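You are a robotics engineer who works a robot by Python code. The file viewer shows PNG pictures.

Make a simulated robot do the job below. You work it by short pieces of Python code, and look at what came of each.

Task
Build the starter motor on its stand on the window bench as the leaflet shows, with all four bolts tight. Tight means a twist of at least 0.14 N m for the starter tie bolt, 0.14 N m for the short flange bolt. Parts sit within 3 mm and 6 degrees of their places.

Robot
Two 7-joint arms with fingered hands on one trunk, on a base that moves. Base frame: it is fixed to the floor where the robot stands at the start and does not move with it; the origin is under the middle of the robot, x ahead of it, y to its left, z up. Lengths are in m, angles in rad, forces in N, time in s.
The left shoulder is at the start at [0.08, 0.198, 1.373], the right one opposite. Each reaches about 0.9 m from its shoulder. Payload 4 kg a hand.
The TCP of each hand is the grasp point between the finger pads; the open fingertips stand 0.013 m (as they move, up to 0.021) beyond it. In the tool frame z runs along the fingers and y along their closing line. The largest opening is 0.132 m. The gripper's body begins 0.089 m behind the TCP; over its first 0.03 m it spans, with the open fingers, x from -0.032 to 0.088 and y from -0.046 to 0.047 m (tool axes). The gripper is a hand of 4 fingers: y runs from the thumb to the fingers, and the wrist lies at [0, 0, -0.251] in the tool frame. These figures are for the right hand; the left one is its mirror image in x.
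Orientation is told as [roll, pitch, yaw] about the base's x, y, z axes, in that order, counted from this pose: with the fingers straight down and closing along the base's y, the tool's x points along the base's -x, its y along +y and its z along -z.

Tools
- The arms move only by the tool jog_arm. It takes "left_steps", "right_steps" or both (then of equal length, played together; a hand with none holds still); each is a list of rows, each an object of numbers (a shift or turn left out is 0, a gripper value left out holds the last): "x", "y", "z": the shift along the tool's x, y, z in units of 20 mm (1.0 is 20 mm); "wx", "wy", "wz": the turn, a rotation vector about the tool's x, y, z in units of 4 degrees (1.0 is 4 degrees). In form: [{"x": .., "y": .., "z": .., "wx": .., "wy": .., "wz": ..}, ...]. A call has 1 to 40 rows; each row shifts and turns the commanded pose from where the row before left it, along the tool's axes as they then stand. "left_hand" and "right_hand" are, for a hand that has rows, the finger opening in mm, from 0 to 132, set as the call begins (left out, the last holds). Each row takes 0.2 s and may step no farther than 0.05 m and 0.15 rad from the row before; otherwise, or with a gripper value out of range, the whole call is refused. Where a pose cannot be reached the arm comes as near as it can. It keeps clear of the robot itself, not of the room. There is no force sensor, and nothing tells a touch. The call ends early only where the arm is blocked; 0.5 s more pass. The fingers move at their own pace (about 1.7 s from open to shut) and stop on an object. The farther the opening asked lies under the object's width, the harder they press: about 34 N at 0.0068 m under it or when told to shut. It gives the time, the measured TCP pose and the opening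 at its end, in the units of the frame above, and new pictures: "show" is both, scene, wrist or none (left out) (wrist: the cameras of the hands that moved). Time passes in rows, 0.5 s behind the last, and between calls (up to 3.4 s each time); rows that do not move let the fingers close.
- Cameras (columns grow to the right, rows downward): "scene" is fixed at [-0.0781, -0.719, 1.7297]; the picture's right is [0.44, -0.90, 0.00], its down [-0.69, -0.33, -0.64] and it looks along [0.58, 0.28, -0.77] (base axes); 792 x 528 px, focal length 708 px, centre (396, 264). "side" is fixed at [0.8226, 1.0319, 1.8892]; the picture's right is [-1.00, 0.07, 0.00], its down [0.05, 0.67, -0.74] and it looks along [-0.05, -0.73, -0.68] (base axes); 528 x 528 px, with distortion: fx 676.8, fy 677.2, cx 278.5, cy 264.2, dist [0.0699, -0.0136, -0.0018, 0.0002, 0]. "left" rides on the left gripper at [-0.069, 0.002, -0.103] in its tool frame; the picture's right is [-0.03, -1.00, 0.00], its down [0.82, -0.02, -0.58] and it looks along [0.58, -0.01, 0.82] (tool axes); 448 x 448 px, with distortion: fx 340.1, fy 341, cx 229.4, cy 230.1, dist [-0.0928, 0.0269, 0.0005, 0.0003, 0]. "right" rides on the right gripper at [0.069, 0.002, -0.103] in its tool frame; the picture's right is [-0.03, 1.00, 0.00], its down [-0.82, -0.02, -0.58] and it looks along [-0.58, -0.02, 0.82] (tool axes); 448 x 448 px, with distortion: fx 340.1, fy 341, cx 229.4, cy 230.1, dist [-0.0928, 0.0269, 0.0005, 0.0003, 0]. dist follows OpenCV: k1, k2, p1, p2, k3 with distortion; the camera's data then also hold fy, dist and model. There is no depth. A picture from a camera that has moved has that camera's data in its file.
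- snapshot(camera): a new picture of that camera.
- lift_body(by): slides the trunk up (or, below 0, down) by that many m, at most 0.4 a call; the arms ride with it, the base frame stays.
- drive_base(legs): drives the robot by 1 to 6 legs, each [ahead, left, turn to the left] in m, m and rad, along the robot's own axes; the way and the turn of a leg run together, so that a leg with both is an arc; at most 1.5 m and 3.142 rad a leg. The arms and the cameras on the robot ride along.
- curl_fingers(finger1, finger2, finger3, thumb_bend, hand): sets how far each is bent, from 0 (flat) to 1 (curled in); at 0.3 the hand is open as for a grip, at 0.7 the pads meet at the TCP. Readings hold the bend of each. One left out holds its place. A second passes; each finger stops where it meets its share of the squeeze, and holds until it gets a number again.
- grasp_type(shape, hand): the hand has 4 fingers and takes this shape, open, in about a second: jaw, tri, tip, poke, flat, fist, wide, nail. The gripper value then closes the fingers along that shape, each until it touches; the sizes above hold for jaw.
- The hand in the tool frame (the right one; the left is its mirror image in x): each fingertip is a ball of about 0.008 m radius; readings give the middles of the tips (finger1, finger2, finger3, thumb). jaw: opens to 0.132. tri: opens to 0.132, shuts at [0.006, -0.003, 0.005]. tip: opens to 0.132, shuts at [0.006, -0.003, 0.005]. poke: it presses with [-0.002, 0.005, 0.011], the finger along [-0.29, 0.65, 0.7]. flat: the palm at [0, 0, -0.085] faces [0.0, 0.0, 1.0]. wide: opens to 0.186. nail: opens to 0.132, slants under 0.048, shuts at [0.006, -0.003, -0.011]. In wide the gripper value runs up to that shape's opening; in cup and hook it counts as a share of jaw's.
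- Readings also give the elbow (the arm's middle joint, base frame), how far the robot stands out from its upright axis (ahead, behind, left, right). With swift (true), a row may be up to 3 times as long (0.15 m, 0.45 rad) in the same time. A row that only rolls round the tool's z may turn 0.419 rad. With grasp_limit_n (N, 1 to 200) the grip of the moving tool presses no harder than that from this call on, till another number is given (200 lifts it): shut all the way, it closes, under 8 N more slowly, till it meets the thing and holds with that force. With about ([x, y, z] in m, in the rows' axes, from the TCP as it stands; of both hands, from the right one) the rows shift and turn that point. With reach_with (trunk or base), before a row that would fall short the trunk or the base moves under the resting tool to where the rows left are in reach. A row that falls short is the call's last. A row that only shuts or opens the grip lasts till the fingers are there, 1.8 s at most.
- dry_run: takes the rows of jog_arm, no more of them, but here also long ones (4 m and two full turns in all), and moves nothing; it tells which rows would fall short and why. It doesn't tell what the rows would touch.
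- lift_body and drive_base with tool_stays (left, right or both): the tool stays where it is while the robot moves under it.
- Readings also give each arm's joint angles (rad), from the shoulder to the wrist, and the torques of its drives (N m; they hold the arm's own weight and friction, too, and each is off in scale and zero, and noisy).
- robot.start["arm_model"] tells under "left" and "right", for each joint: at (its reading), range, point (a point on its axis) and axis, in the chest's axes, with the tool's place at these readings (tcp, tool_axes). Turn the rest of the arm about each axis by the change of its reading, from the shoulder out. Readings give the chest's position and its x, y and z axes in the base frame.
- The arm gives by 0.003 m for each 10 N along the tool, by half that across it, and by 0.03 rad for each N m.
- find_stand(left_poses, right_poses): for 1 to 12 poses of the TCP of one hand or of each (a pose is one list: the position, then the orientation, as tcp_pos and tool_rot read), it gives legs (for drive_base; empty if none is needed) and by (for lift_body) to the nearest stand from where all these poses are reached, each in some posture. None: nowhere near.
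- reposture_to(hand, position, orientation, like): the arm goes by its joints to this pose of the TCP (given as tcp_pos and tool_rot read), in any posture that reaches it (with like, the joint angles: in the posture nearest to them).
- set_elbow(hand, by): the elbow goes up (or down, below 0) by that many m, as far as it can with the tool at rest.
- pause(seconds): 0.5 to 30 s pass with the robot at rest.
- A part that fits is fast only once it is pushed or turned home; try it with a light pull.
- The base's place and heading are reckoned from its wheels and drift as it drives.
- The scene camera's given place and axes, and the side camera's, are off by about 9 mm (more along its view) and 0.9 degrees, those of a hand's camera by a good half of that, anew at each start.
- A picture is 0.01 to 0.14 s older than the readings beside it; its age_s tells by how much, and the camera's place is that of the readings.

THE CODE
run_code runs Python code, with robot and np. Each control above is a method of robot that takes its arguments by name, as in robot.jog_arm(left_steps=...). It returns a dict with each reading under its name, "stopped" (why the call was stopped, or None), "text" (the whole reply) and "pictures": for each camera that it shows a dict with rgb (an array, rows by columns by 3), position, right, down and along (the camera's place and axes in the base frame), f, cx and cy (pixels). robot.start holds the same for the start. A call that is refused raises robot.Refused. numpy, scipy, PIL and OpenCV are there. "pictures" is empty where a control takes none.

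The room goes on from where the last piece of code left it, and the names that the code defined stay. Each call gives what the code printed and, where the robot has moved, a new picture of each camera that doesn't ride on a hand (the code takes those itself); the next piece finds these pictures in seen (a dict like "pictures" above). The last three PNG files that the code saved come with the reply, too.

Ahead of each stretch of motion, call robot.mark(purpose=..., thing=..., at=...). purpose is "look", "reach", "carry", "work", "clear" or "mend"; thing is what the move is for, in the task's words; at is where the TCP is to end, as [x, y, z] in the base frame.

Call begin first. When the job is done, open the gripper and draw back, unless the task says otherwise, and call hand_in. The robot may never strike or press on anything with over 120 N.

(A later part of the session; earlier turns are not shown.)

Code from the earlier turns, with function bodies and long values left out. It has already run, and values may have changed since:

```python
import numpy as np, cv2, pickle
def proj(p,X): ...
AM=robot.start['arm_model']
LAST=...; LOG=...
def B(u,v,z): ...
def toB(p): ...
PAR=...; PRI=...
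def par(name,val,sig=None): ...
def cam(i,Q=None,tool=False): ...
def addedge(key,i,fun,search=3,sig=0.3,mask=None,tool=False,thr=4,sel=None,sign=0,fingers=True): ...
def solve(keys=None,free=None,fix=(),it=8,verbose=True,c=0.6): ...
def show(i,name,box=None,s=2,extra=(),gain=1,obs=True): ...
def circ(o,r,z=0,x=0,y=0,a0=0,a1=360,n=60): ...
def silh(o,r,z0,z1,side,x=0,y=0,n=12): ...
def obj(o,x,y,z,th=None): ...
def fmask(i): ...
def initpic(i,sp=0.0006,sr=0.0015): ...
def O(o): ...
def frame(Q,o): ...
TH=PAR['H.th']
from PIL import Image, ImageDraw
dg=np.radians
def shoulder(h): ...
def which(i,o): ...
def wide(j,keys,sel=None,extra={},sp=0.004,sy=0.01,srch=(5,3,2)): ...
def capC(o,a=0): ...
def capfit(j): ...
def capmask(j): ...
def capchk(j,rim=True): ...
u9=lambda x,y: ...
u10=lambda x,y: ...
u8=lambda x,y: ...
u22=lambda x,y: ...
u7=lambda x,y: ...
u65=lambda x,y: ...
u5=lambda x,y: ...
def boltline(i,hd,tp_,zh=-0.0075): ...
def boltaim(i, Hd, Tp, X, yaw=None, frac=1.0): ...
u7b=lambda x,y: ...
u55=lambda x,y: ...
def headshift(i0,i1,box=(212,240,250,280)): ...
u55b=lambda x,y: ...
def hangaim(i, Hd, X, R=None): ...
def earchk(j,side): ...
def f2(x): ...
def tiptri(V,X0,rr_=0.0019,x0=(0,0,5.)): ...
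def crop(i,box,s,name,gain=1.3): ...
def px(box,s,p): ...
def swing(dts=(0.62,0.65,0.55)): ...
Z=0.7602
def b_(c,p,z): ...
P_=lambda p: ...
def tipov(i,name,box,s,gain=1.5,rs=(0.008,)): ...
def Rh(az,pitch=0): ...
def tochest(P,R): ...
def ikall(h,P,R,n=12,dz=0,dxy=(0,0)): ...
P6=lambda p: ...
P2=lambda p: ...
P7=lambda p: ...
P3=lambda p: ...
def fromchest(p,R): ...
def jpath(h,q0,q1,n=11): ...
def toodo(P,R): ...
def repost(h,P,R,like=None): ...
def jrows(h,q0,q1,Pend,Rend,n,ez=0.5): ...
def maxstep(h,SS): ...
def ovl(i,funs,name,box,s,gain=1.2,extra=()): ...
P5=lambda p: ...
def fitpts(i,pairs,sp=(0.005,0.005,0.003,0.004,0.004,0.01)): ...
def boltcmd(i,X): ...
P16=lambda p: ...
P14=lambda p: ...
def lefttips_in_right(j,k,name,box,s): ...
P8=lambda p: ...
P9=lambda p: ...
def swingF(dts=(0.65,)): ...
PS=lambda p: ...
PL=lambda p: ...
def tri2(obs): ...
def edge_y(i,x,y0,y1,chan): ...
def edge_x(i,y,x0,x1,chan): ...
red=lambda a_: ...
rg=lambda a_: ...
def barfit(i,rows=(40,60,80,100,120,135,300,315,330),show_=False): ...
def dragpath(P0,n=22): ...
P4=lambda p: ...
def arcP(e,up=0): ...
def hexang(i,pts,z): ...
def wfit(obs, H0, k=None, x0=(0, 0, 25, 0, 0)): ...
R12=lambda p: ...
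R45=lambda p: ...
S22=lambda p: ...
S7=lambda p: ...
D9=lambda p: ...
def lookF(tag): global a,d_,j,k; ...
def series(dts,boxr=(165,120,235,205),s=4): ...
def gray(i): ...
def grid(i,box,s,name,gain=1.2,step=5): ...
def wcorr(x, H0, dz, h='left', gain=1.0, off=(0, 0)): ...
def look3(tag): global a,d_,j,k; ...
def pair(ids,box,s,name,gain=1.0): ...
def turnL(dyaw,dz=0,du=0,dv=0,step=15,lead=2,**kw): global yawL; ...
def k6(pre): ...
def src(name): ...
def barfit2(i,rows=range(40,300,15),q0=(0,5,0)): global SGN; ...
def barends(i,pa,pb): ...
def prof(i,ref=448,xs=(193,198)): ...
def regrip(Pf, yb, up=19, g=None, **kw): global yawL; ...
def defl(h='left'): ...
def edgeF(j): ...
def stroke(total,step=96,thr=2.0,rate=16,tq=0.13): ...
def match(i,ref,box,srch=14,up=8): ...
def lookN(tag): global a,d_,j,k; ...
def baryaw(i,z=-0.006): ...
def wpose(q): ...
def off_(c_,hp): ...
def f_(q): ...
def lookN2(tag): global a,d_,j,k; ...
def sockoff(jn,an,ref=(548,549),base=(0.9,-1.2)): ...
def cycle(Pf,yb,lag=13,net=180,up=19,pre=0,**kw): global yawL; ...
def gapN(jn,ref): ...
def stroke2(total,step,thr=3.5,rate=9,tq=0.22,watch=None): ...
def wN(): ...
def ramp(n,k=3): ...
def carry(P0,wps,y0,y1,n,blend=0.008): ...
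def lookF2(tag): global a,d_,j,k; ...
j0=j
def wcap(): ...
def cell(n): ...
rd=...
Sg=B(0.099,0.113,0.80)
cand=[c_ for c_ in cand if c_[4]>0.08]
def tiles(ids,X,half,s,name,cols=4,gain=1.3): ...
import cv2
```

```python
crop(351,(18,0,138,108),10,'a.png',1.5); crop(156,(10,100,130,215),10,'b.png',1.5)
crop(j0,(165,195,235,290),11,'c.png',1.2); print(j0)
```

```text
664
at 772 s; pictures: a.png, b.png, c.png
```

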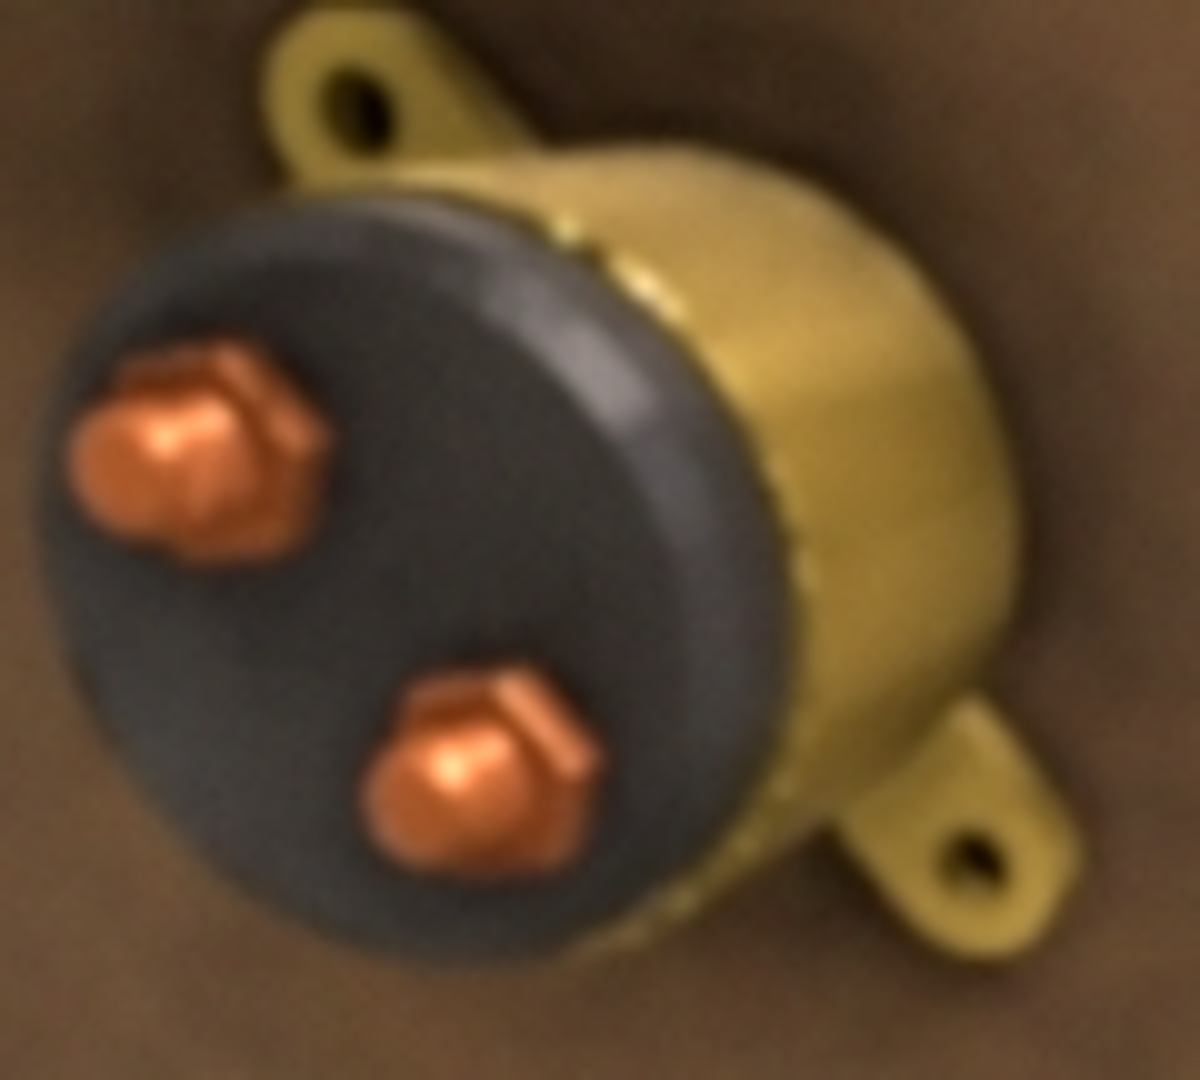

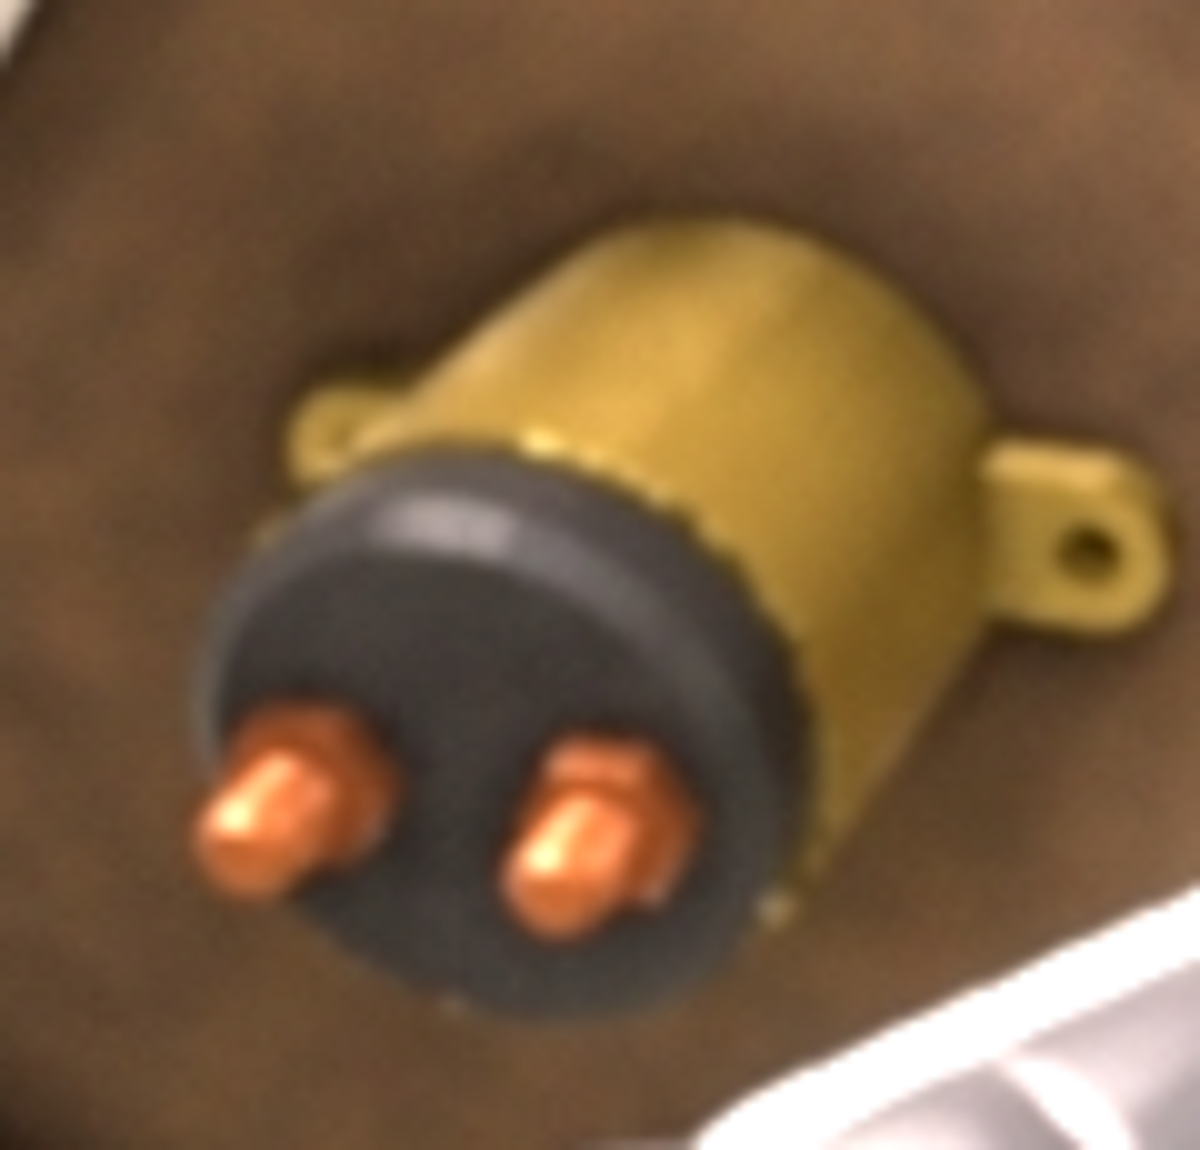

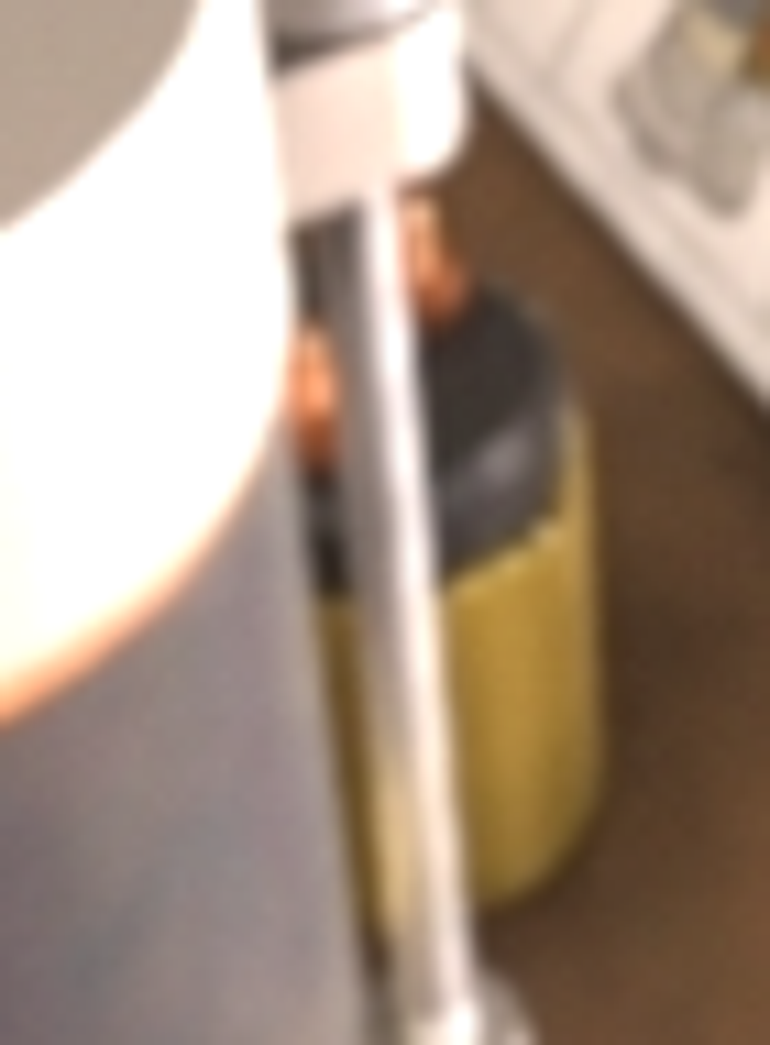

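```python
A1=lambda p:px((18,0),10,p); A2=lambda p:px((10,100),10,p)
c1=cam(351); c2=cam(156)
for nm,p1,p2 in [('hole near',(358,110),None),('hole far',(972,862),None)]:
    print(nm,[b_(c1,A1(p1),Z+t).tolist() for t in (0.003,0.005)])
print('156 hole',[b_(c2,A2((1088,553)),Z+t).tolist() for t in (0.003,0.005)],b_(c2,A2((348,437)),Z+0.005))
for p1,p2 in [((125,470),(560,897)),((420,808),(245,850)),((125,470),(245,850)),((420,808),(560,897))]:
    X,e=tri2([(c1,A1(p1)),(c2,A2(p2))]); print(toB(X),e)
print(toB(c1['position']),toB(c2['position']))
```

```text
hole near [[124.1, 143.6, 763.2], [124.1, 142.7, 765.2]]
hole far [[63.5, 99.8, 763.2], [63.9, 99.2, 765.2]]
156 hole [[64.7, 99.6, 763.2], [64.7, 98.5, 765.2]] [127.5 141.1 765.2]
[0.0899 0.1813 0.7499] [array([-2. ,  6.6]), array([-2.4, -5. ])]
[0.0967 0.0838 0.8995] [array([ 4.2, -6.3]), array([1.3, 6.1])]
[0.1049 0.1285 0.8425] [array([ 0.3, -0.6]), array([0.2, 0.6])]
[0.0832 0.1133 0.8424] [array([ 0.2, -0.3]), array([0.1, 0.3])]
[ 0.1287 -0.0015  1.0881] [ 0.0801 -0.0782  1.0884]
at 772 s; pictures: none, as the robot has not moved
```

```python
X=B(0.094,0.121,Z); obj('so',X[0],X[1],Z,TH+dg(35.5)); PRI['so.z']=(Z,0.0002)
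for n_,v_ in dict(R=0.026,h1=0.056,h2=0.068,r2=0.0225,r1=0.025,t=0.005,re=0.0075,rh=0.003,ht=0.0822,xt=0.013,rt=0.004).items(): par('SO.'+n_,v_)
def solm(o):
    return dict(base=circ(o,'SO.R',0,n=90),y1=circ(o,'SO.r1','SO.h1',n=90),top=circ(o,'SO.r2','SO.h2',n=90),sL=silh(o,'SO.R',0.006,0.05,1),sR=silh(o,'SO.R',0.006,0.05,-1),
      hA=circ(o,'SO.rh','SO.t',x=0.037,n=16),hB=circ(o,'SO.rh','SO.t',x=-0.037,n=16),eA=circ(o,'SO.re','SO.t',x=0.037,a0=-90,a1=90,n=14),eB=circ(o,'SO.re','SO.t',x=-0.037,a0=90,a1=270,n=14),
      tA=circ(o,'SO.rt','SO.ht',x=0.013,n=14),tB=circ(o,'SO.rt','SO.ht',x=-0.013,n=14))
SM=solm('so')
for i_ in (351,156): initpic(i_)
show(351,'a.png',(18,0,138,108),10,extra=list(SM.values()),gain=1.5,obs=False); show(156,'b.png',(10,100,130,215),10,extra=list(SM.values()),gain=1.5,obs=False)
```

```text
at 772 s; pictures: a.png, b.png
```

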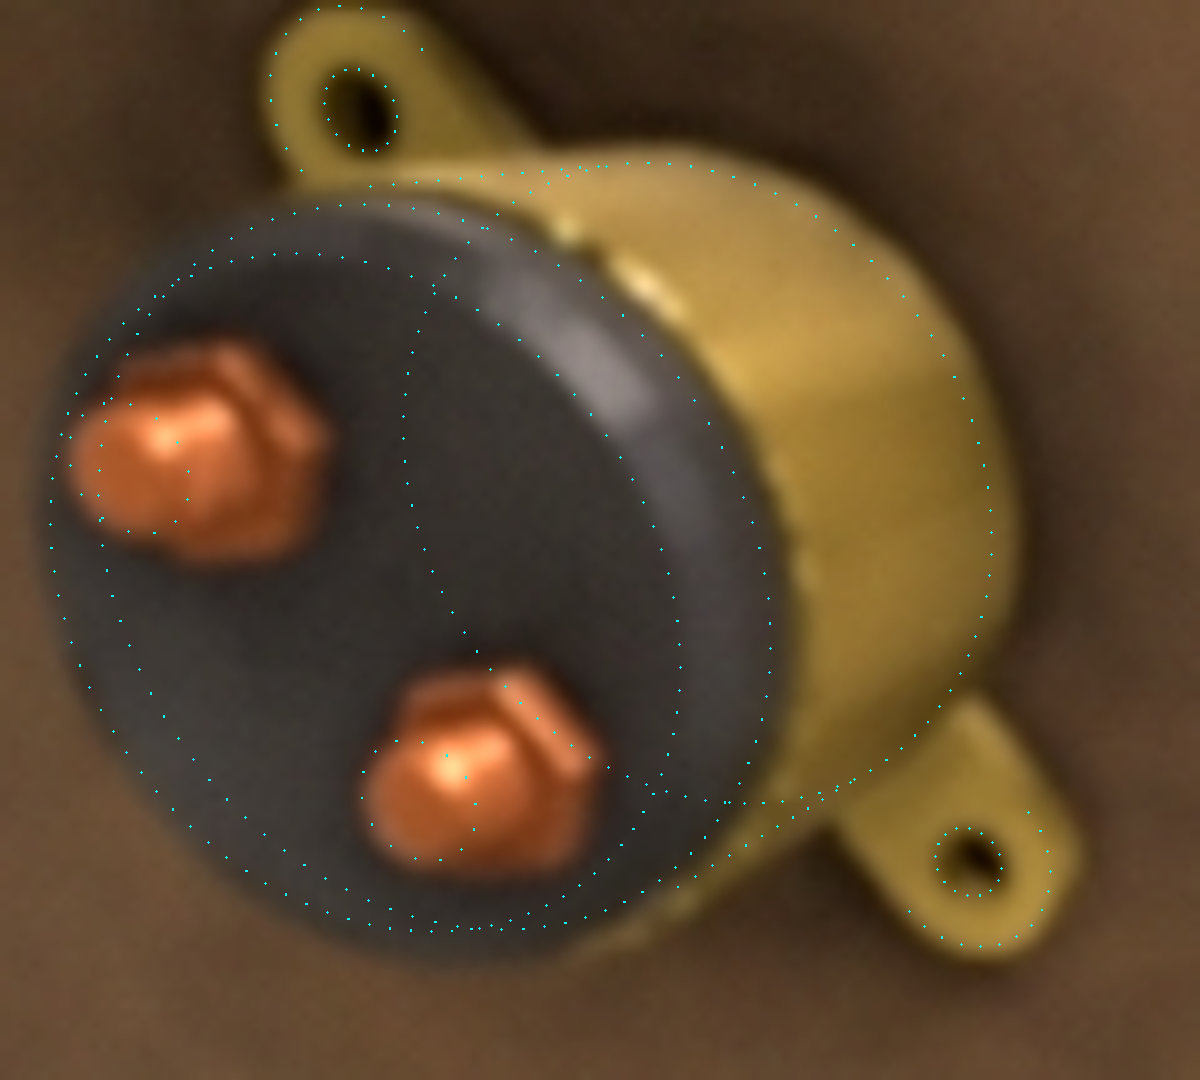

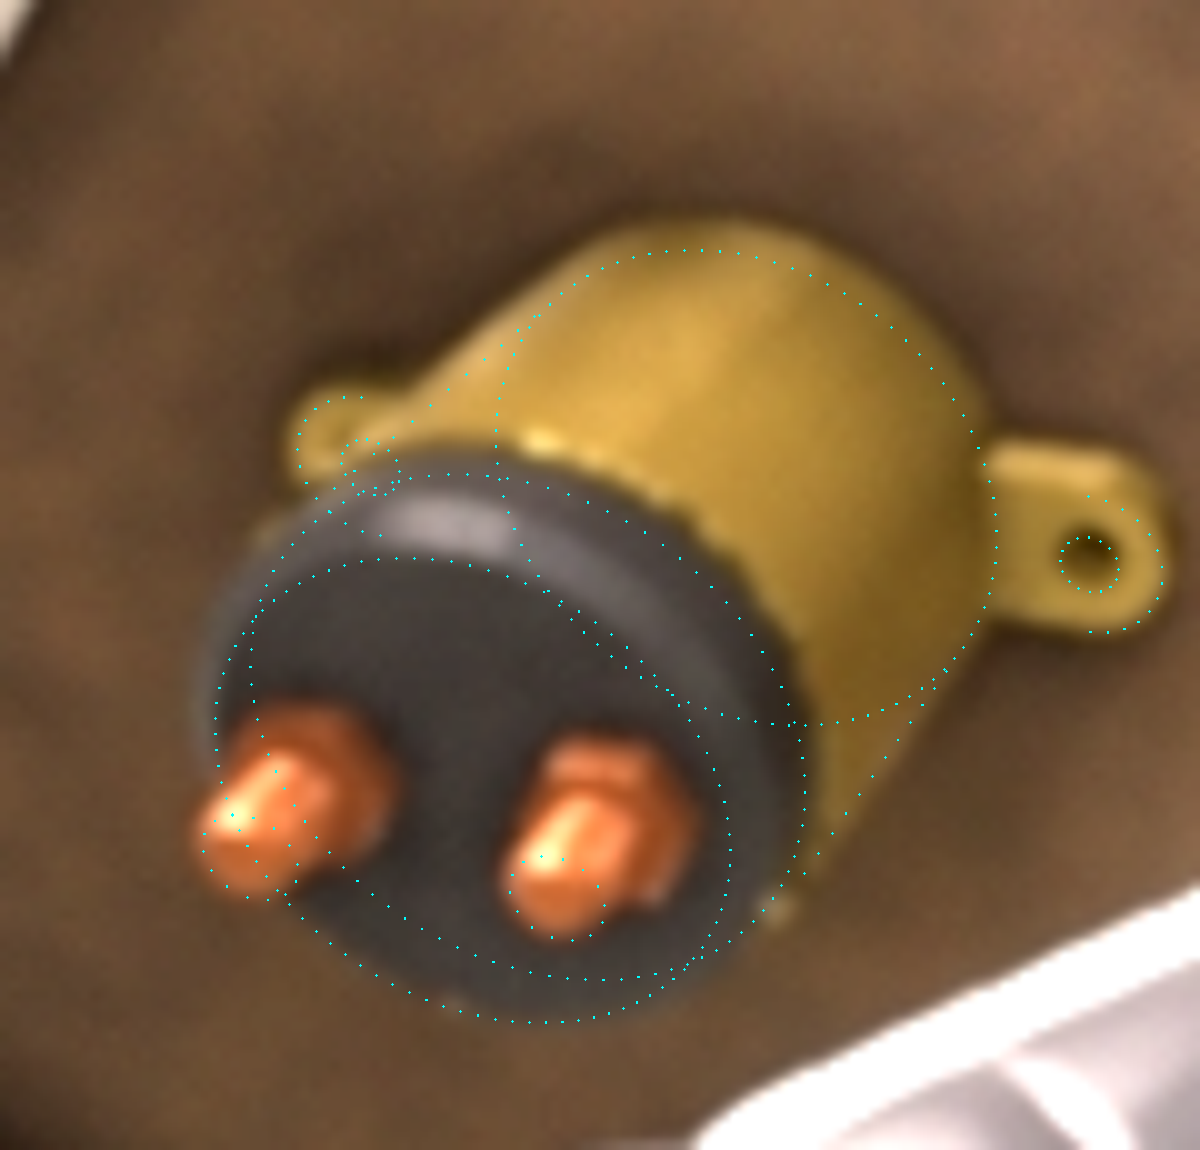

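```python
def facing(o,i,lim,tool=False,n=90):
    p,R_=frame(PAR,o); cc=R_.T@(cam(i,None,tool)['position']-p); a0=np.arctan2(cc[1],cc[0]); a=np.linspace(0,2*np.pi,n,endpoint=False)
    d=np.abs((a-a0+np.pi)%(2*np.pi)-np.pi); return d<dg(lim) if lim>0 else d>dg(-lim)
def noear(n=90):
    a=np.linspace(0,2*np.pi,n,endpoint=False); return np.abs(np.sin(a))>0.45
PAR['SO.R']=0.0275; PAR['SO.r1']=0.027; PAR['SO.r2']=0.024; PAR['SO.re']=0.008
keys=[]
for s_ in (2.5,1.5):
    keys=[]
    for i_ in (351,156,10,332):
        initpic(i_,0.001,0.002)
        addedge('sob',i_,SM['base'],search=s_,sel=facing('so',i_,65)&noear(),thr=2,fingers=False); addedge('soy',i_,SM['y1'],search=s_,sel=facing('so',i_,70),thr=3,fingers=False)
        keys+=[('sob',i_),('soy',i_)]
        for kk in (['hA','hB','eA','eB','sL','sR'] if i_ in (351,332) else ['hB','eB','sL','sR'] if i_==156 else ['hA','eA']):
            addedge('so'+kk,i_,SM[kk],search=s_,thr=2,fingers=False); keys.append(('so'+kk,i_))
    solve(keys,free=['so','SO','p351','p156','p10','p332'])
print(toB(O('so')),np.degrees(PAR['so.th']-TH))
show(351,'a.png',(18,0,138,108),10,extra=[SM['top']],gain=1.5); show(156,'b.png',(10,100,130,215),10,extra=[SM['top']],gain=1.5)
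```

```text
SO.R=27.22(0.05) SO.h1=55.04(0.40) SO.r1=25.99(0.12) SO.re=7.75(0.05) SO.rh=2.87(0.04) SO.t=6.87(0.23) so.th=422.99(1.56) so.x=717.42(0.38) so.y=-313.42(0.41) so.z=760.10(0.19)
SO.R=27.26(0.04) SO.h1=54.35(0.40) SO.r1=25.76(0.12) SO.re=7.78(0.05) SO.rh=2.89(0.04) SO.t=6.86(0.22) so.th=422.60(1.54) so.x=717.48(0.37) so.y=-313.45(0.40) so.z=760.11(0.19)
[0.0944 0.1198 0.7601] 35.84637501075836
at 772 s; pictures: a.png, b.png
```

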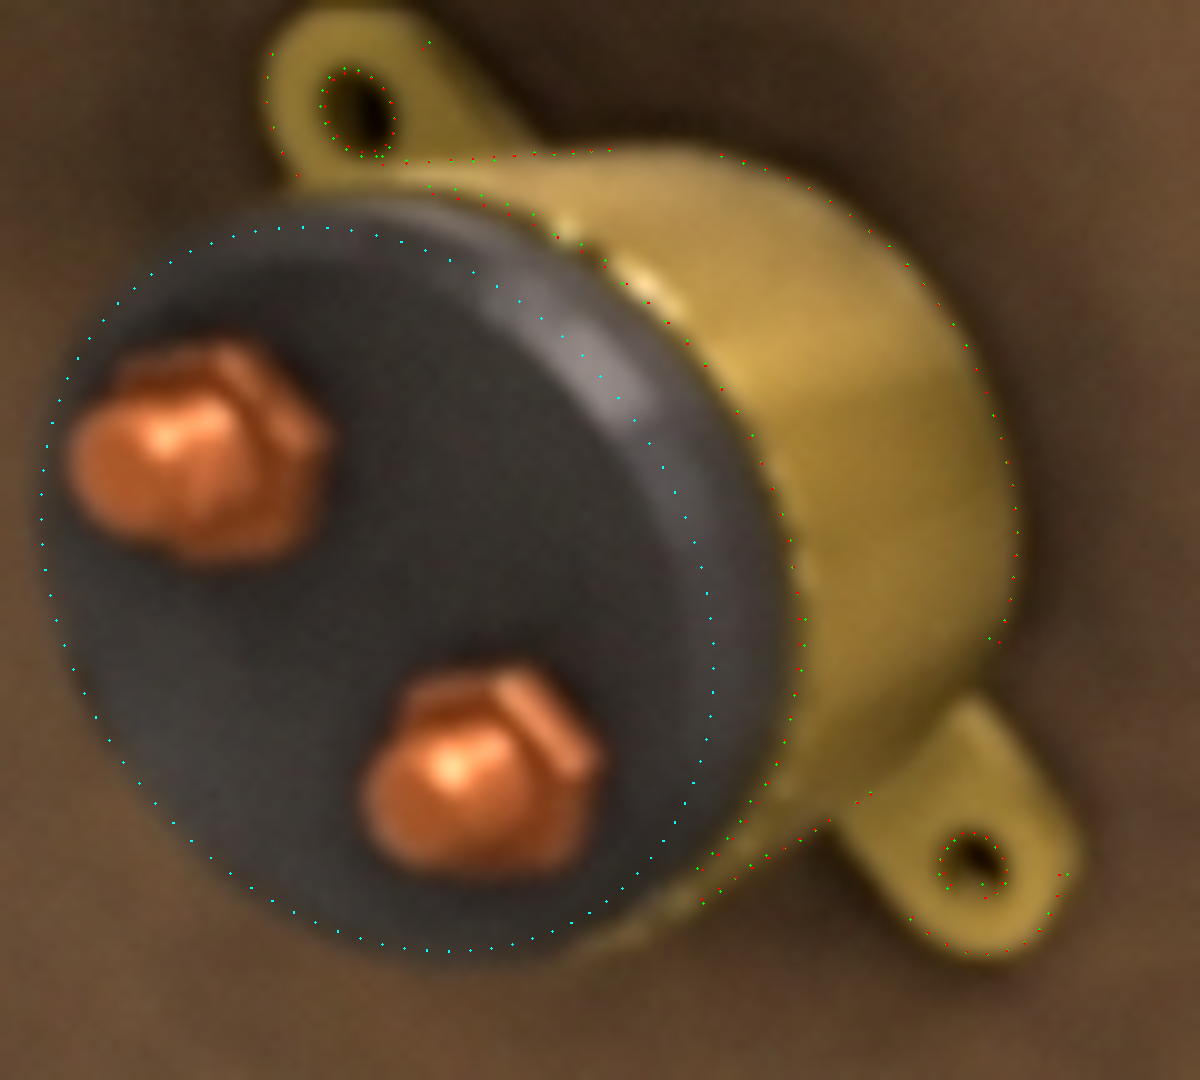

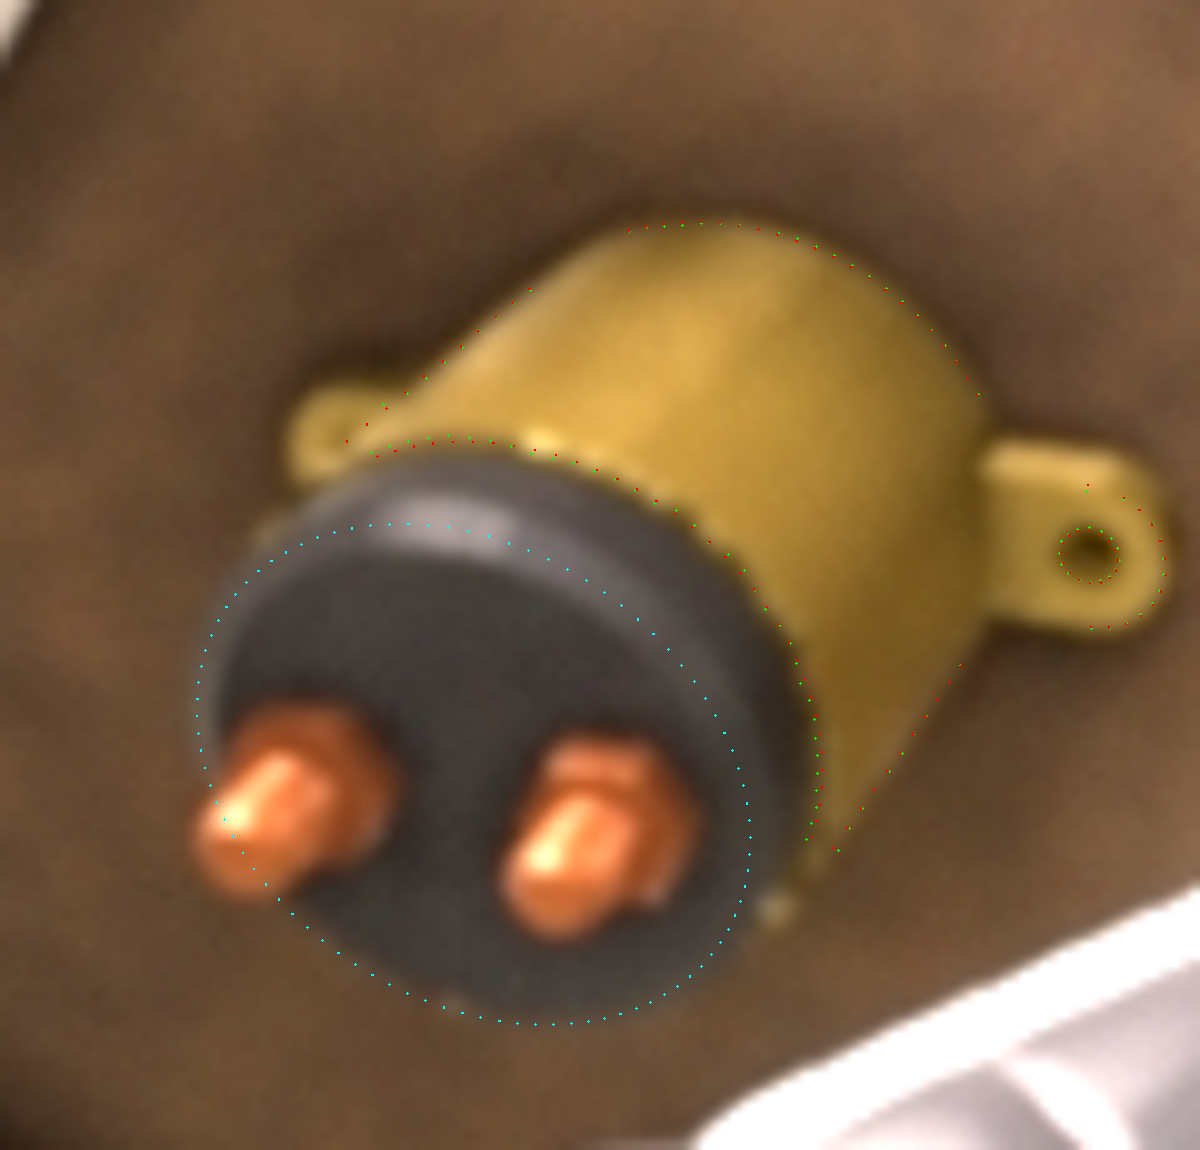

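```python
def views(X,n=12,minsep=0.01):
    out=[]
    for p in LOG:
        if p['cam'] in('left','right'):
            c_=cam(p['id']); d3=X-np.array(c_['position']); zz=d3@np.array(c_['along'])
            if zz<0.05 or abs(d3@np.array(c_['right']))/zz>0.68 or abs(d3@np.array(c_['down']))/zz>0.68: continue
            uv=np.array(proj(c_,X)).ravel()
            if 12<uv[0]<436 and 12<uv[1]<436:
                try:
                    if fmask(p['id'])[int(uv[1]),int(uv[0])]: continue
                except Exception: pass
                out.append((zz,p['id'],np.array(c_['position'])))
    out.sort(key=lambda t:t[0]); res=[]
    for o in out:
        if all(np.linalg.norm(o[2]-r_[2])>minsep for r_ in res): res.append(o)
        if len(res)>=n: break
    print([(o[1],round(float(o[0]),2)) for o in res]); return [o[1] for o in res]
Xp=B(0.022,-0.317,0.78); tiles(views(Xp),Xp,45,4,'a.png')
Xb=B(-0.0707,-0.36,0.78); tiles(views(Xb),Xb,60,3,'b.png')
Xl=B(0.195,0.22,0.80); tiles(views(Xl,6,0.03),Xl,110,2.3,'c.png',cols=3,gain=1.1)
```

```text
[(88, 0.16), (90, 0.19), (84, 0.2), (33, 0.35), (28, 0.37), (176, 0.38), (7, 0.39), (26, 0.4), (13, 0.45), (663, 0.49), (597, 0.62)]
[(7, 0.34), (33, 0.37), (28, 0.39), (85, 0.4), (83, 0.42), (26, 0.42), (89, 0.43), (187, 0.46), (603, 0.62), (599, 0.64)]
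[(49, 0.37), (47, 0.43), (496, 0.43), (459, 0.46), (45, 0.47), (575, 0.48)]
at 772 s; pictures: a.png, b.png, c.png
```

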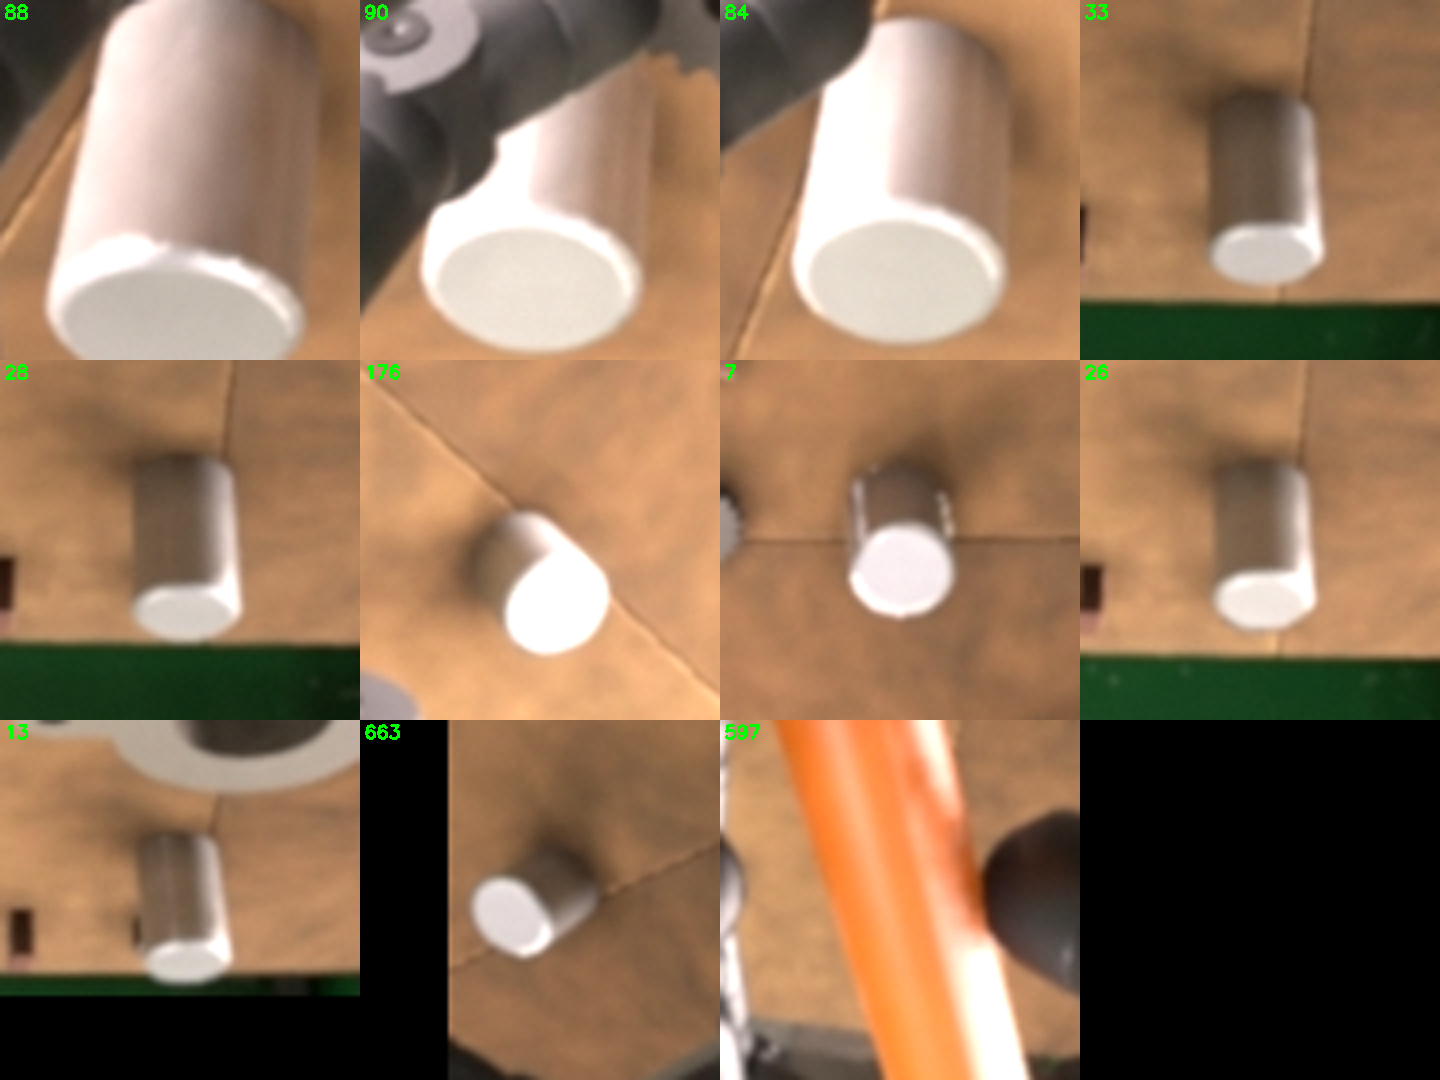

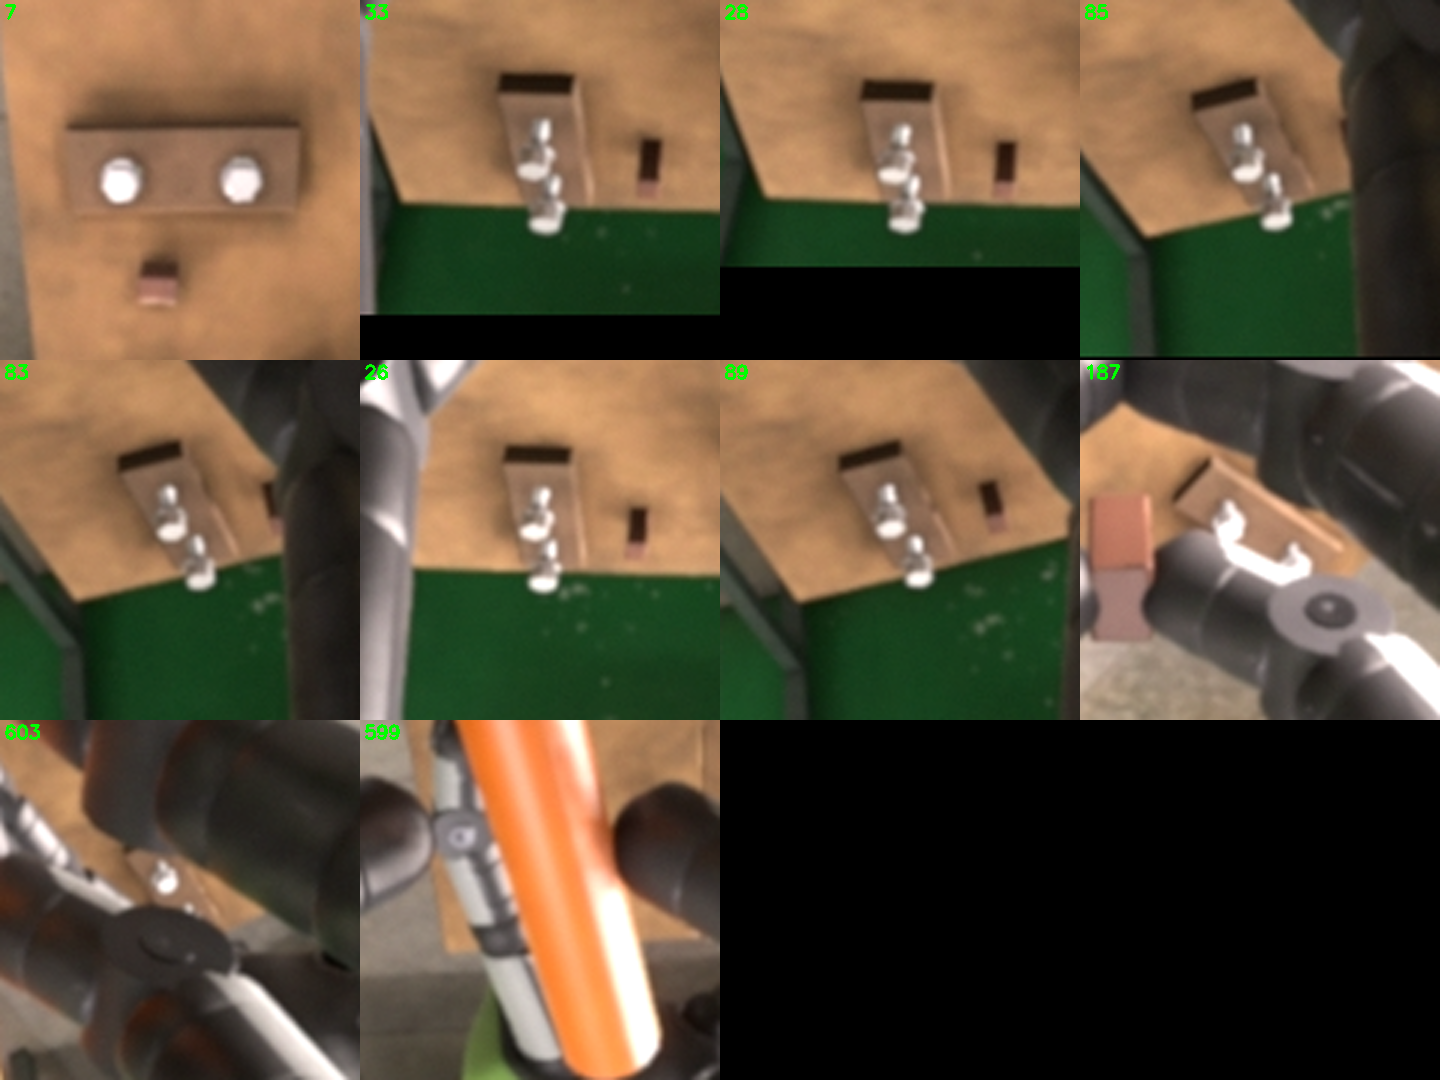

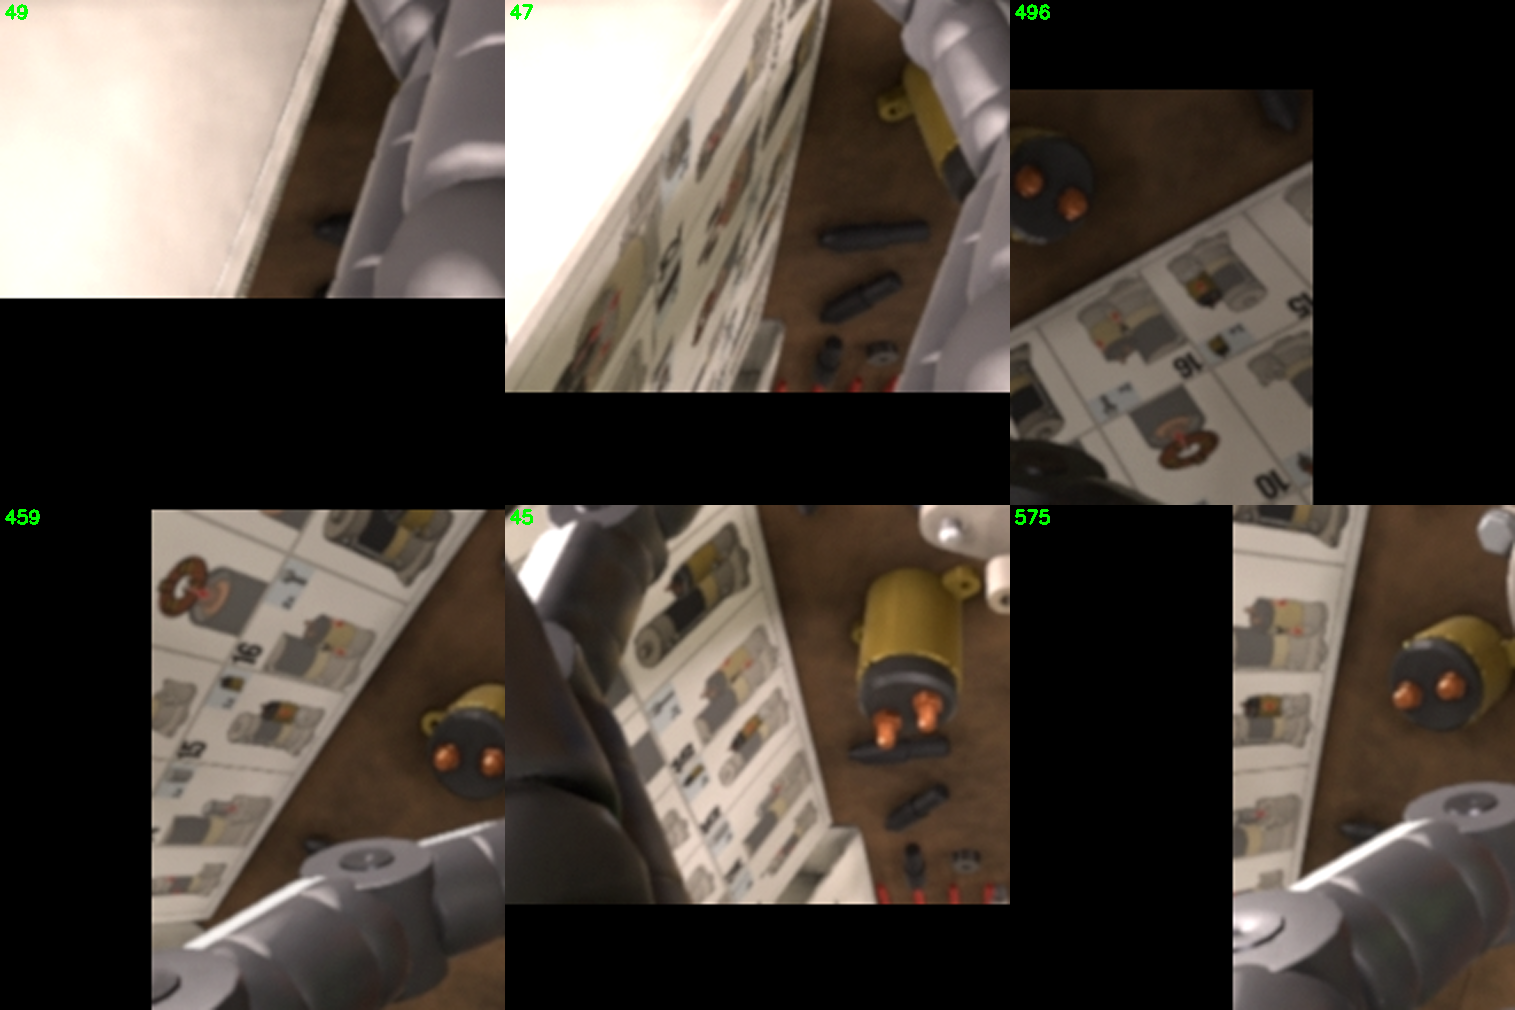

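```python
X=B(0.022,-0.317,Z); obj('pg',X[0],X[1],Z); PRI['pg.z']=(Z,0.0002)
par('PG.R',0.014); par('PG.h',0.040); par('PG.rt',0.0125)
def plm(o): return dict(top=circ(o,'PG.rt','PG.h',n=48),sL=silh(o,'PG.R',0.004,0.035,1),sR=silh(o,'PG.R',0.004,0.035,-1),base=circ(o,'PG.R',0.001,n=90))
PM=plm('pg')
for s_ in (4,2.5,1.5):
    keys=[]
    for i_ in (84,88,33,7):
        initpic(i_,0.001,0.002)
        for kk in ('top','sL','sR'): addedge('pg'+kk,i_,PM[kk],search=s_,thr=2); keys.append(('pg'+kk,i_))
        addedge('pgbase',i_,PM['base'],search=s_,thr=2,sel=facing('pg',i_,70)); keys.append(('pgbase',i_))
    solve(keys,free=['pg','PG','p84','p88','p33','p7'])
print(toB(O('pg')))
uv=np.array(proj(cam(84),Xp)).ravel().astype(int); show(84,'a.png',(uv[0]-50,uv[1]-50,uv[0]+50,uv[1]+50),9)
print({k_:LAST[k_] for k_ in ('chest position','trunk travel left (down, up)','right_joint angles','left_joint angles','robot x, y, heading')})
print(toB(shoulder('left')),toB(shoulder('right')),np.round(AM['right']['range'],2).tolist())
for n in ['lift','drive','legto','reachq','jpath','maxstep','repost','carry','path','go2']: src(n)
```

```text
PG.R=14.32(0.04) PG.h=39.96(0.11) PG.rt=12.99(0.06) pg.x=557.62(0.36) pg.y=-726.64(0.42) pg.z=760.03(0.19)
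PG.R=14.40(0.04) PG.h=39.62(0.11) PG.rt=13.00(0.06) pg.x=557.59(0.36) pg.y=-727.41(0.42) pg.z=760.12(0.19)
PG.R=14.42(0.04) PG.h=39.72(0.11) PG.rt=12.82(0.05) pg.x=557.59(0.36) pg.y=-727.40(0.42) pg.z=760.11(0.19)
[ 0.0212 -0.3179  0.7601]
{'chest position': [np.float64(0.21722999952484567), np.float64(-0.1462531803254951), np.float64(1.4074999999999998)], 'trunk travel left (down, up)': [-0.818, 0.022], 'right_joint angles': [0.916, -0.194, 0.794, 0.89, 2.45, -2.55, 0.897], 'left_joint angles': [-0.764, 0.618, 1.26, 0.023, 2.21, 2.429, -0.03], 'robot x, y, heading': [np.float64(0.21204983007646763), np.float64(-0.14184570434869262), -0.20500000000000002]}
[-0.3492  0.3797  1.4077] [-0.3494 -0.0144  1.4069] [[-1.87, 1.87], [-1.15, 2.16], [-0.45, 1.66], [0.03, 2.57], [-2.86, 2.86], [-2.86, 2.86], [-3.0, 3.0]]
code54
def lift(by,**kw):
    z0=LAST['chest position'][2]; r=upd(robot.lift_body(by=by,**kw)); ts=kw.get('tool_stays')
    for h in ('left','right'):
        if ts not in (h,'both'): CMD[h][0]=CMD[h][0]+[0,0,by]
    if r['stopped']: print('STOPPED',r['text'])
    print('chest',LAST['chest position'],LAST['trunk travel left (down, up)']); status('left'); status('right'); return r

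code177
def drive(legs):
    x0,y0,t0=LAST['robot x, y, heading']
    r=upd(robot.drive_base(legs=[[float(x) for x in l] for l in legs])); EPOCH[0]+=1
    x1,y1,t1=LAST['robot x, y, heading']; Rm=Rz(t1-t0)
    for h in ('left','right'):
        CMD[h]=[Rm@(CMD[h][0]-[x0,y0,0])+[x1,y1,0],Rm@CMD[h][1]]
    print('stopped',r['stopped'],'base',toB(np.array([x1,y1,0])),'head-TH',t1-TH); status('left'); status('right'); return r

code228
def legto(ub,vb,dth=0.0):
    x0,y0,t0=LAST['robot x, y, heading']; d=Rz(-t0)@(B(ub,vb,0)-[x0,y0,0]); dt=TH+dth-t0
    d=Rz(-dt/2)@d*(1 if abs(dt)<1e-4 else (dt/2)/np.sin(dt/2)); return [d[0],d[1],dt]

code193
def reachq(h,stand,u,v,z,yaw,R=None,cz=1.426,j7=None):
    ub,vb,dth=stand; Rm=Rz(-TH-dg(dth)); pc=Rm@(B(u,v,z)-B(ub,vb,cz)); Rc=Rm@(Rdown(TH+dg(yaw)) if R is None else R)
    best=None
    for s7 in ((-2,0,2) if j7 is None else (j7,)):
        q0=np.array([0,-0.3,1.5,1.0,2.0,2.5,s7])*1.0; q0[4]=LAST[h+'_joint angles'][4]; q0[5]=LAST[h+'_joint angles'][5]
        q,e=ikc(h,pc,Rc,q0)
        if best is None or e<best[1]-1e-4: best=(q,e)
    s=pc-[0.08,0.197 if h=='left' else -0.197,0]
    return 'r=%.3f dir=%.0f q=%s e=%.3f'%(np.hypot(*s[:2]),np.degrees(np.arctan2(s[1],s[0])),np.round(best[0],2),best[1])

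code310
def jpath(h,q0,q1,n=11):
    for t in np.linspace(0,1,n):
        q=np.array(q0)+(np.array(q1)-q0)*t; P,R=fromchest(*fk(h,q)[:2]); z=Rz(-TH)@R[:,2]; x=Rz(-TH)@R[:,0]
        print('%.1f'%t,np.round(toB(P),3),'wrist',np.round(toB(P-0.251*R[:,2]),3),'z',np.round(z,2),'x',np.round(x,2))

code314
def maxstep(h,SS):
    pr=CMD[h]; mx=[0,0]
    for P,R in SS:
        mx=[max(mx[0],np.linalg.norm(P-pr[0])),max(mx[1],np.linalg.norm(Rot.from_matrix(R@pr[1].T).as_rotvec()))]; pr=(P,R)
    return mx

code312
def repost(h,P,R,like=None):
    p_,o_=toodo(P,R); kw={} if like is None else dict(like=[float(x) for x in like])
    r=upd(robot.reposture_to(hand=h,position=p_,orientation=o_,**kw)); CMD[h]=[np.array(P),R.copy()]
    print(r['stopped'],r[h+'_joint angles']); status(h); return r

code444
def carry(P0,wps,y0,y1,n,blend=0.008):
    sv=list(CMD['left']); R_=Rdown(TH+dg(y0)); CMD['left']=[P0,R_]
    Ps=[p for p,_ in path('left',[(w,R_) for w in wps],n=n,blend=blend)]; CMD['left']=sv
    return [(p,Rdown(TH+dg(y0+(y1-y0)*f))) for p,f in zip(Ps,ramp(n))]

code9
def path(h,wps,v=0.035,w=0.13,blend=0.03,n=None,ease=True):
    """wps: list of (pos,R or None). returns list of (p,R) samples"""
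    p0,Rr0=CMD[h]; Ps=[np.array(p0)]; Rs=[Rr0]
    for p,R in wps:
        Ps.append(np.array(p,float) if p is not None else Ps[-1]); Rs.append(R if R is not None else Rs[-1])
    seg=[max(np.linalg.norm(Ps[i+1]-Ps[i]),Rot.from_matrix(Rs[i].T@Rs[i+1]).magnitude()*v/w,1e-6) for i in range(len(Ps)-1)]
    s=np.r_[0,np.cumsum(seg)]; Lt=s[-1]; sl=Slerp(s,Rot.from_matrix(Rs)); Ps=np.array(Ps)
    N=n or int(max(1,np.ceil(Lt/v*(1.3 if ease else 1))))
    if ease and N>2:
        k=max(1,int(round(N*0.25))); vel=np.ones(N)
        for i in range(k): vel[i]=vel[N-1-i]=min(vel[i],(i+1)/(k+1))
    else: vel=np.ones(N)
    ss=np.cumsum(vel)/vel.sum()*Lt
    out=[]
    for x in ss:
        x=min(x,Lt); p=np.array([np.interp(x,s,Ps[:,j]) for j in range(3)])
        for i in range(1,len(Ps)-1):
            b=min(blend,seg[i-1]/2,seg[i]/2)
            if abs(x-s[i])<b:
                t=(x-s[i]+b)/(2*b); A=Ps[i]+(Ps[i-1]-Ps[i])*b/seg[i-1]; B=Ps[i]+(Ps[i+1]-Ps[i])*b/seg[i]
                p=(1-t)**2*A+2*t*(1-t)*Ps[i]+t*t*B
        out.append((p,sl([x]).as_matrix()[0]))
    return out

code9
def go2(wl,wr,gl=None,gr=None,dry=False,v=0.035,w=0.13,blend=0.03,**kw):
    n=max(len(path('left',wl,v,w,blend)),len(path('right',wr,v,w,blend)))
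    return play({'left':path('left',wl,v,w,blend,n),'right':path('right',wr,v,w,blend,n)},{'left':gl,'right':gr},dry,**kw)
at 772 s; pictures: a.png
```

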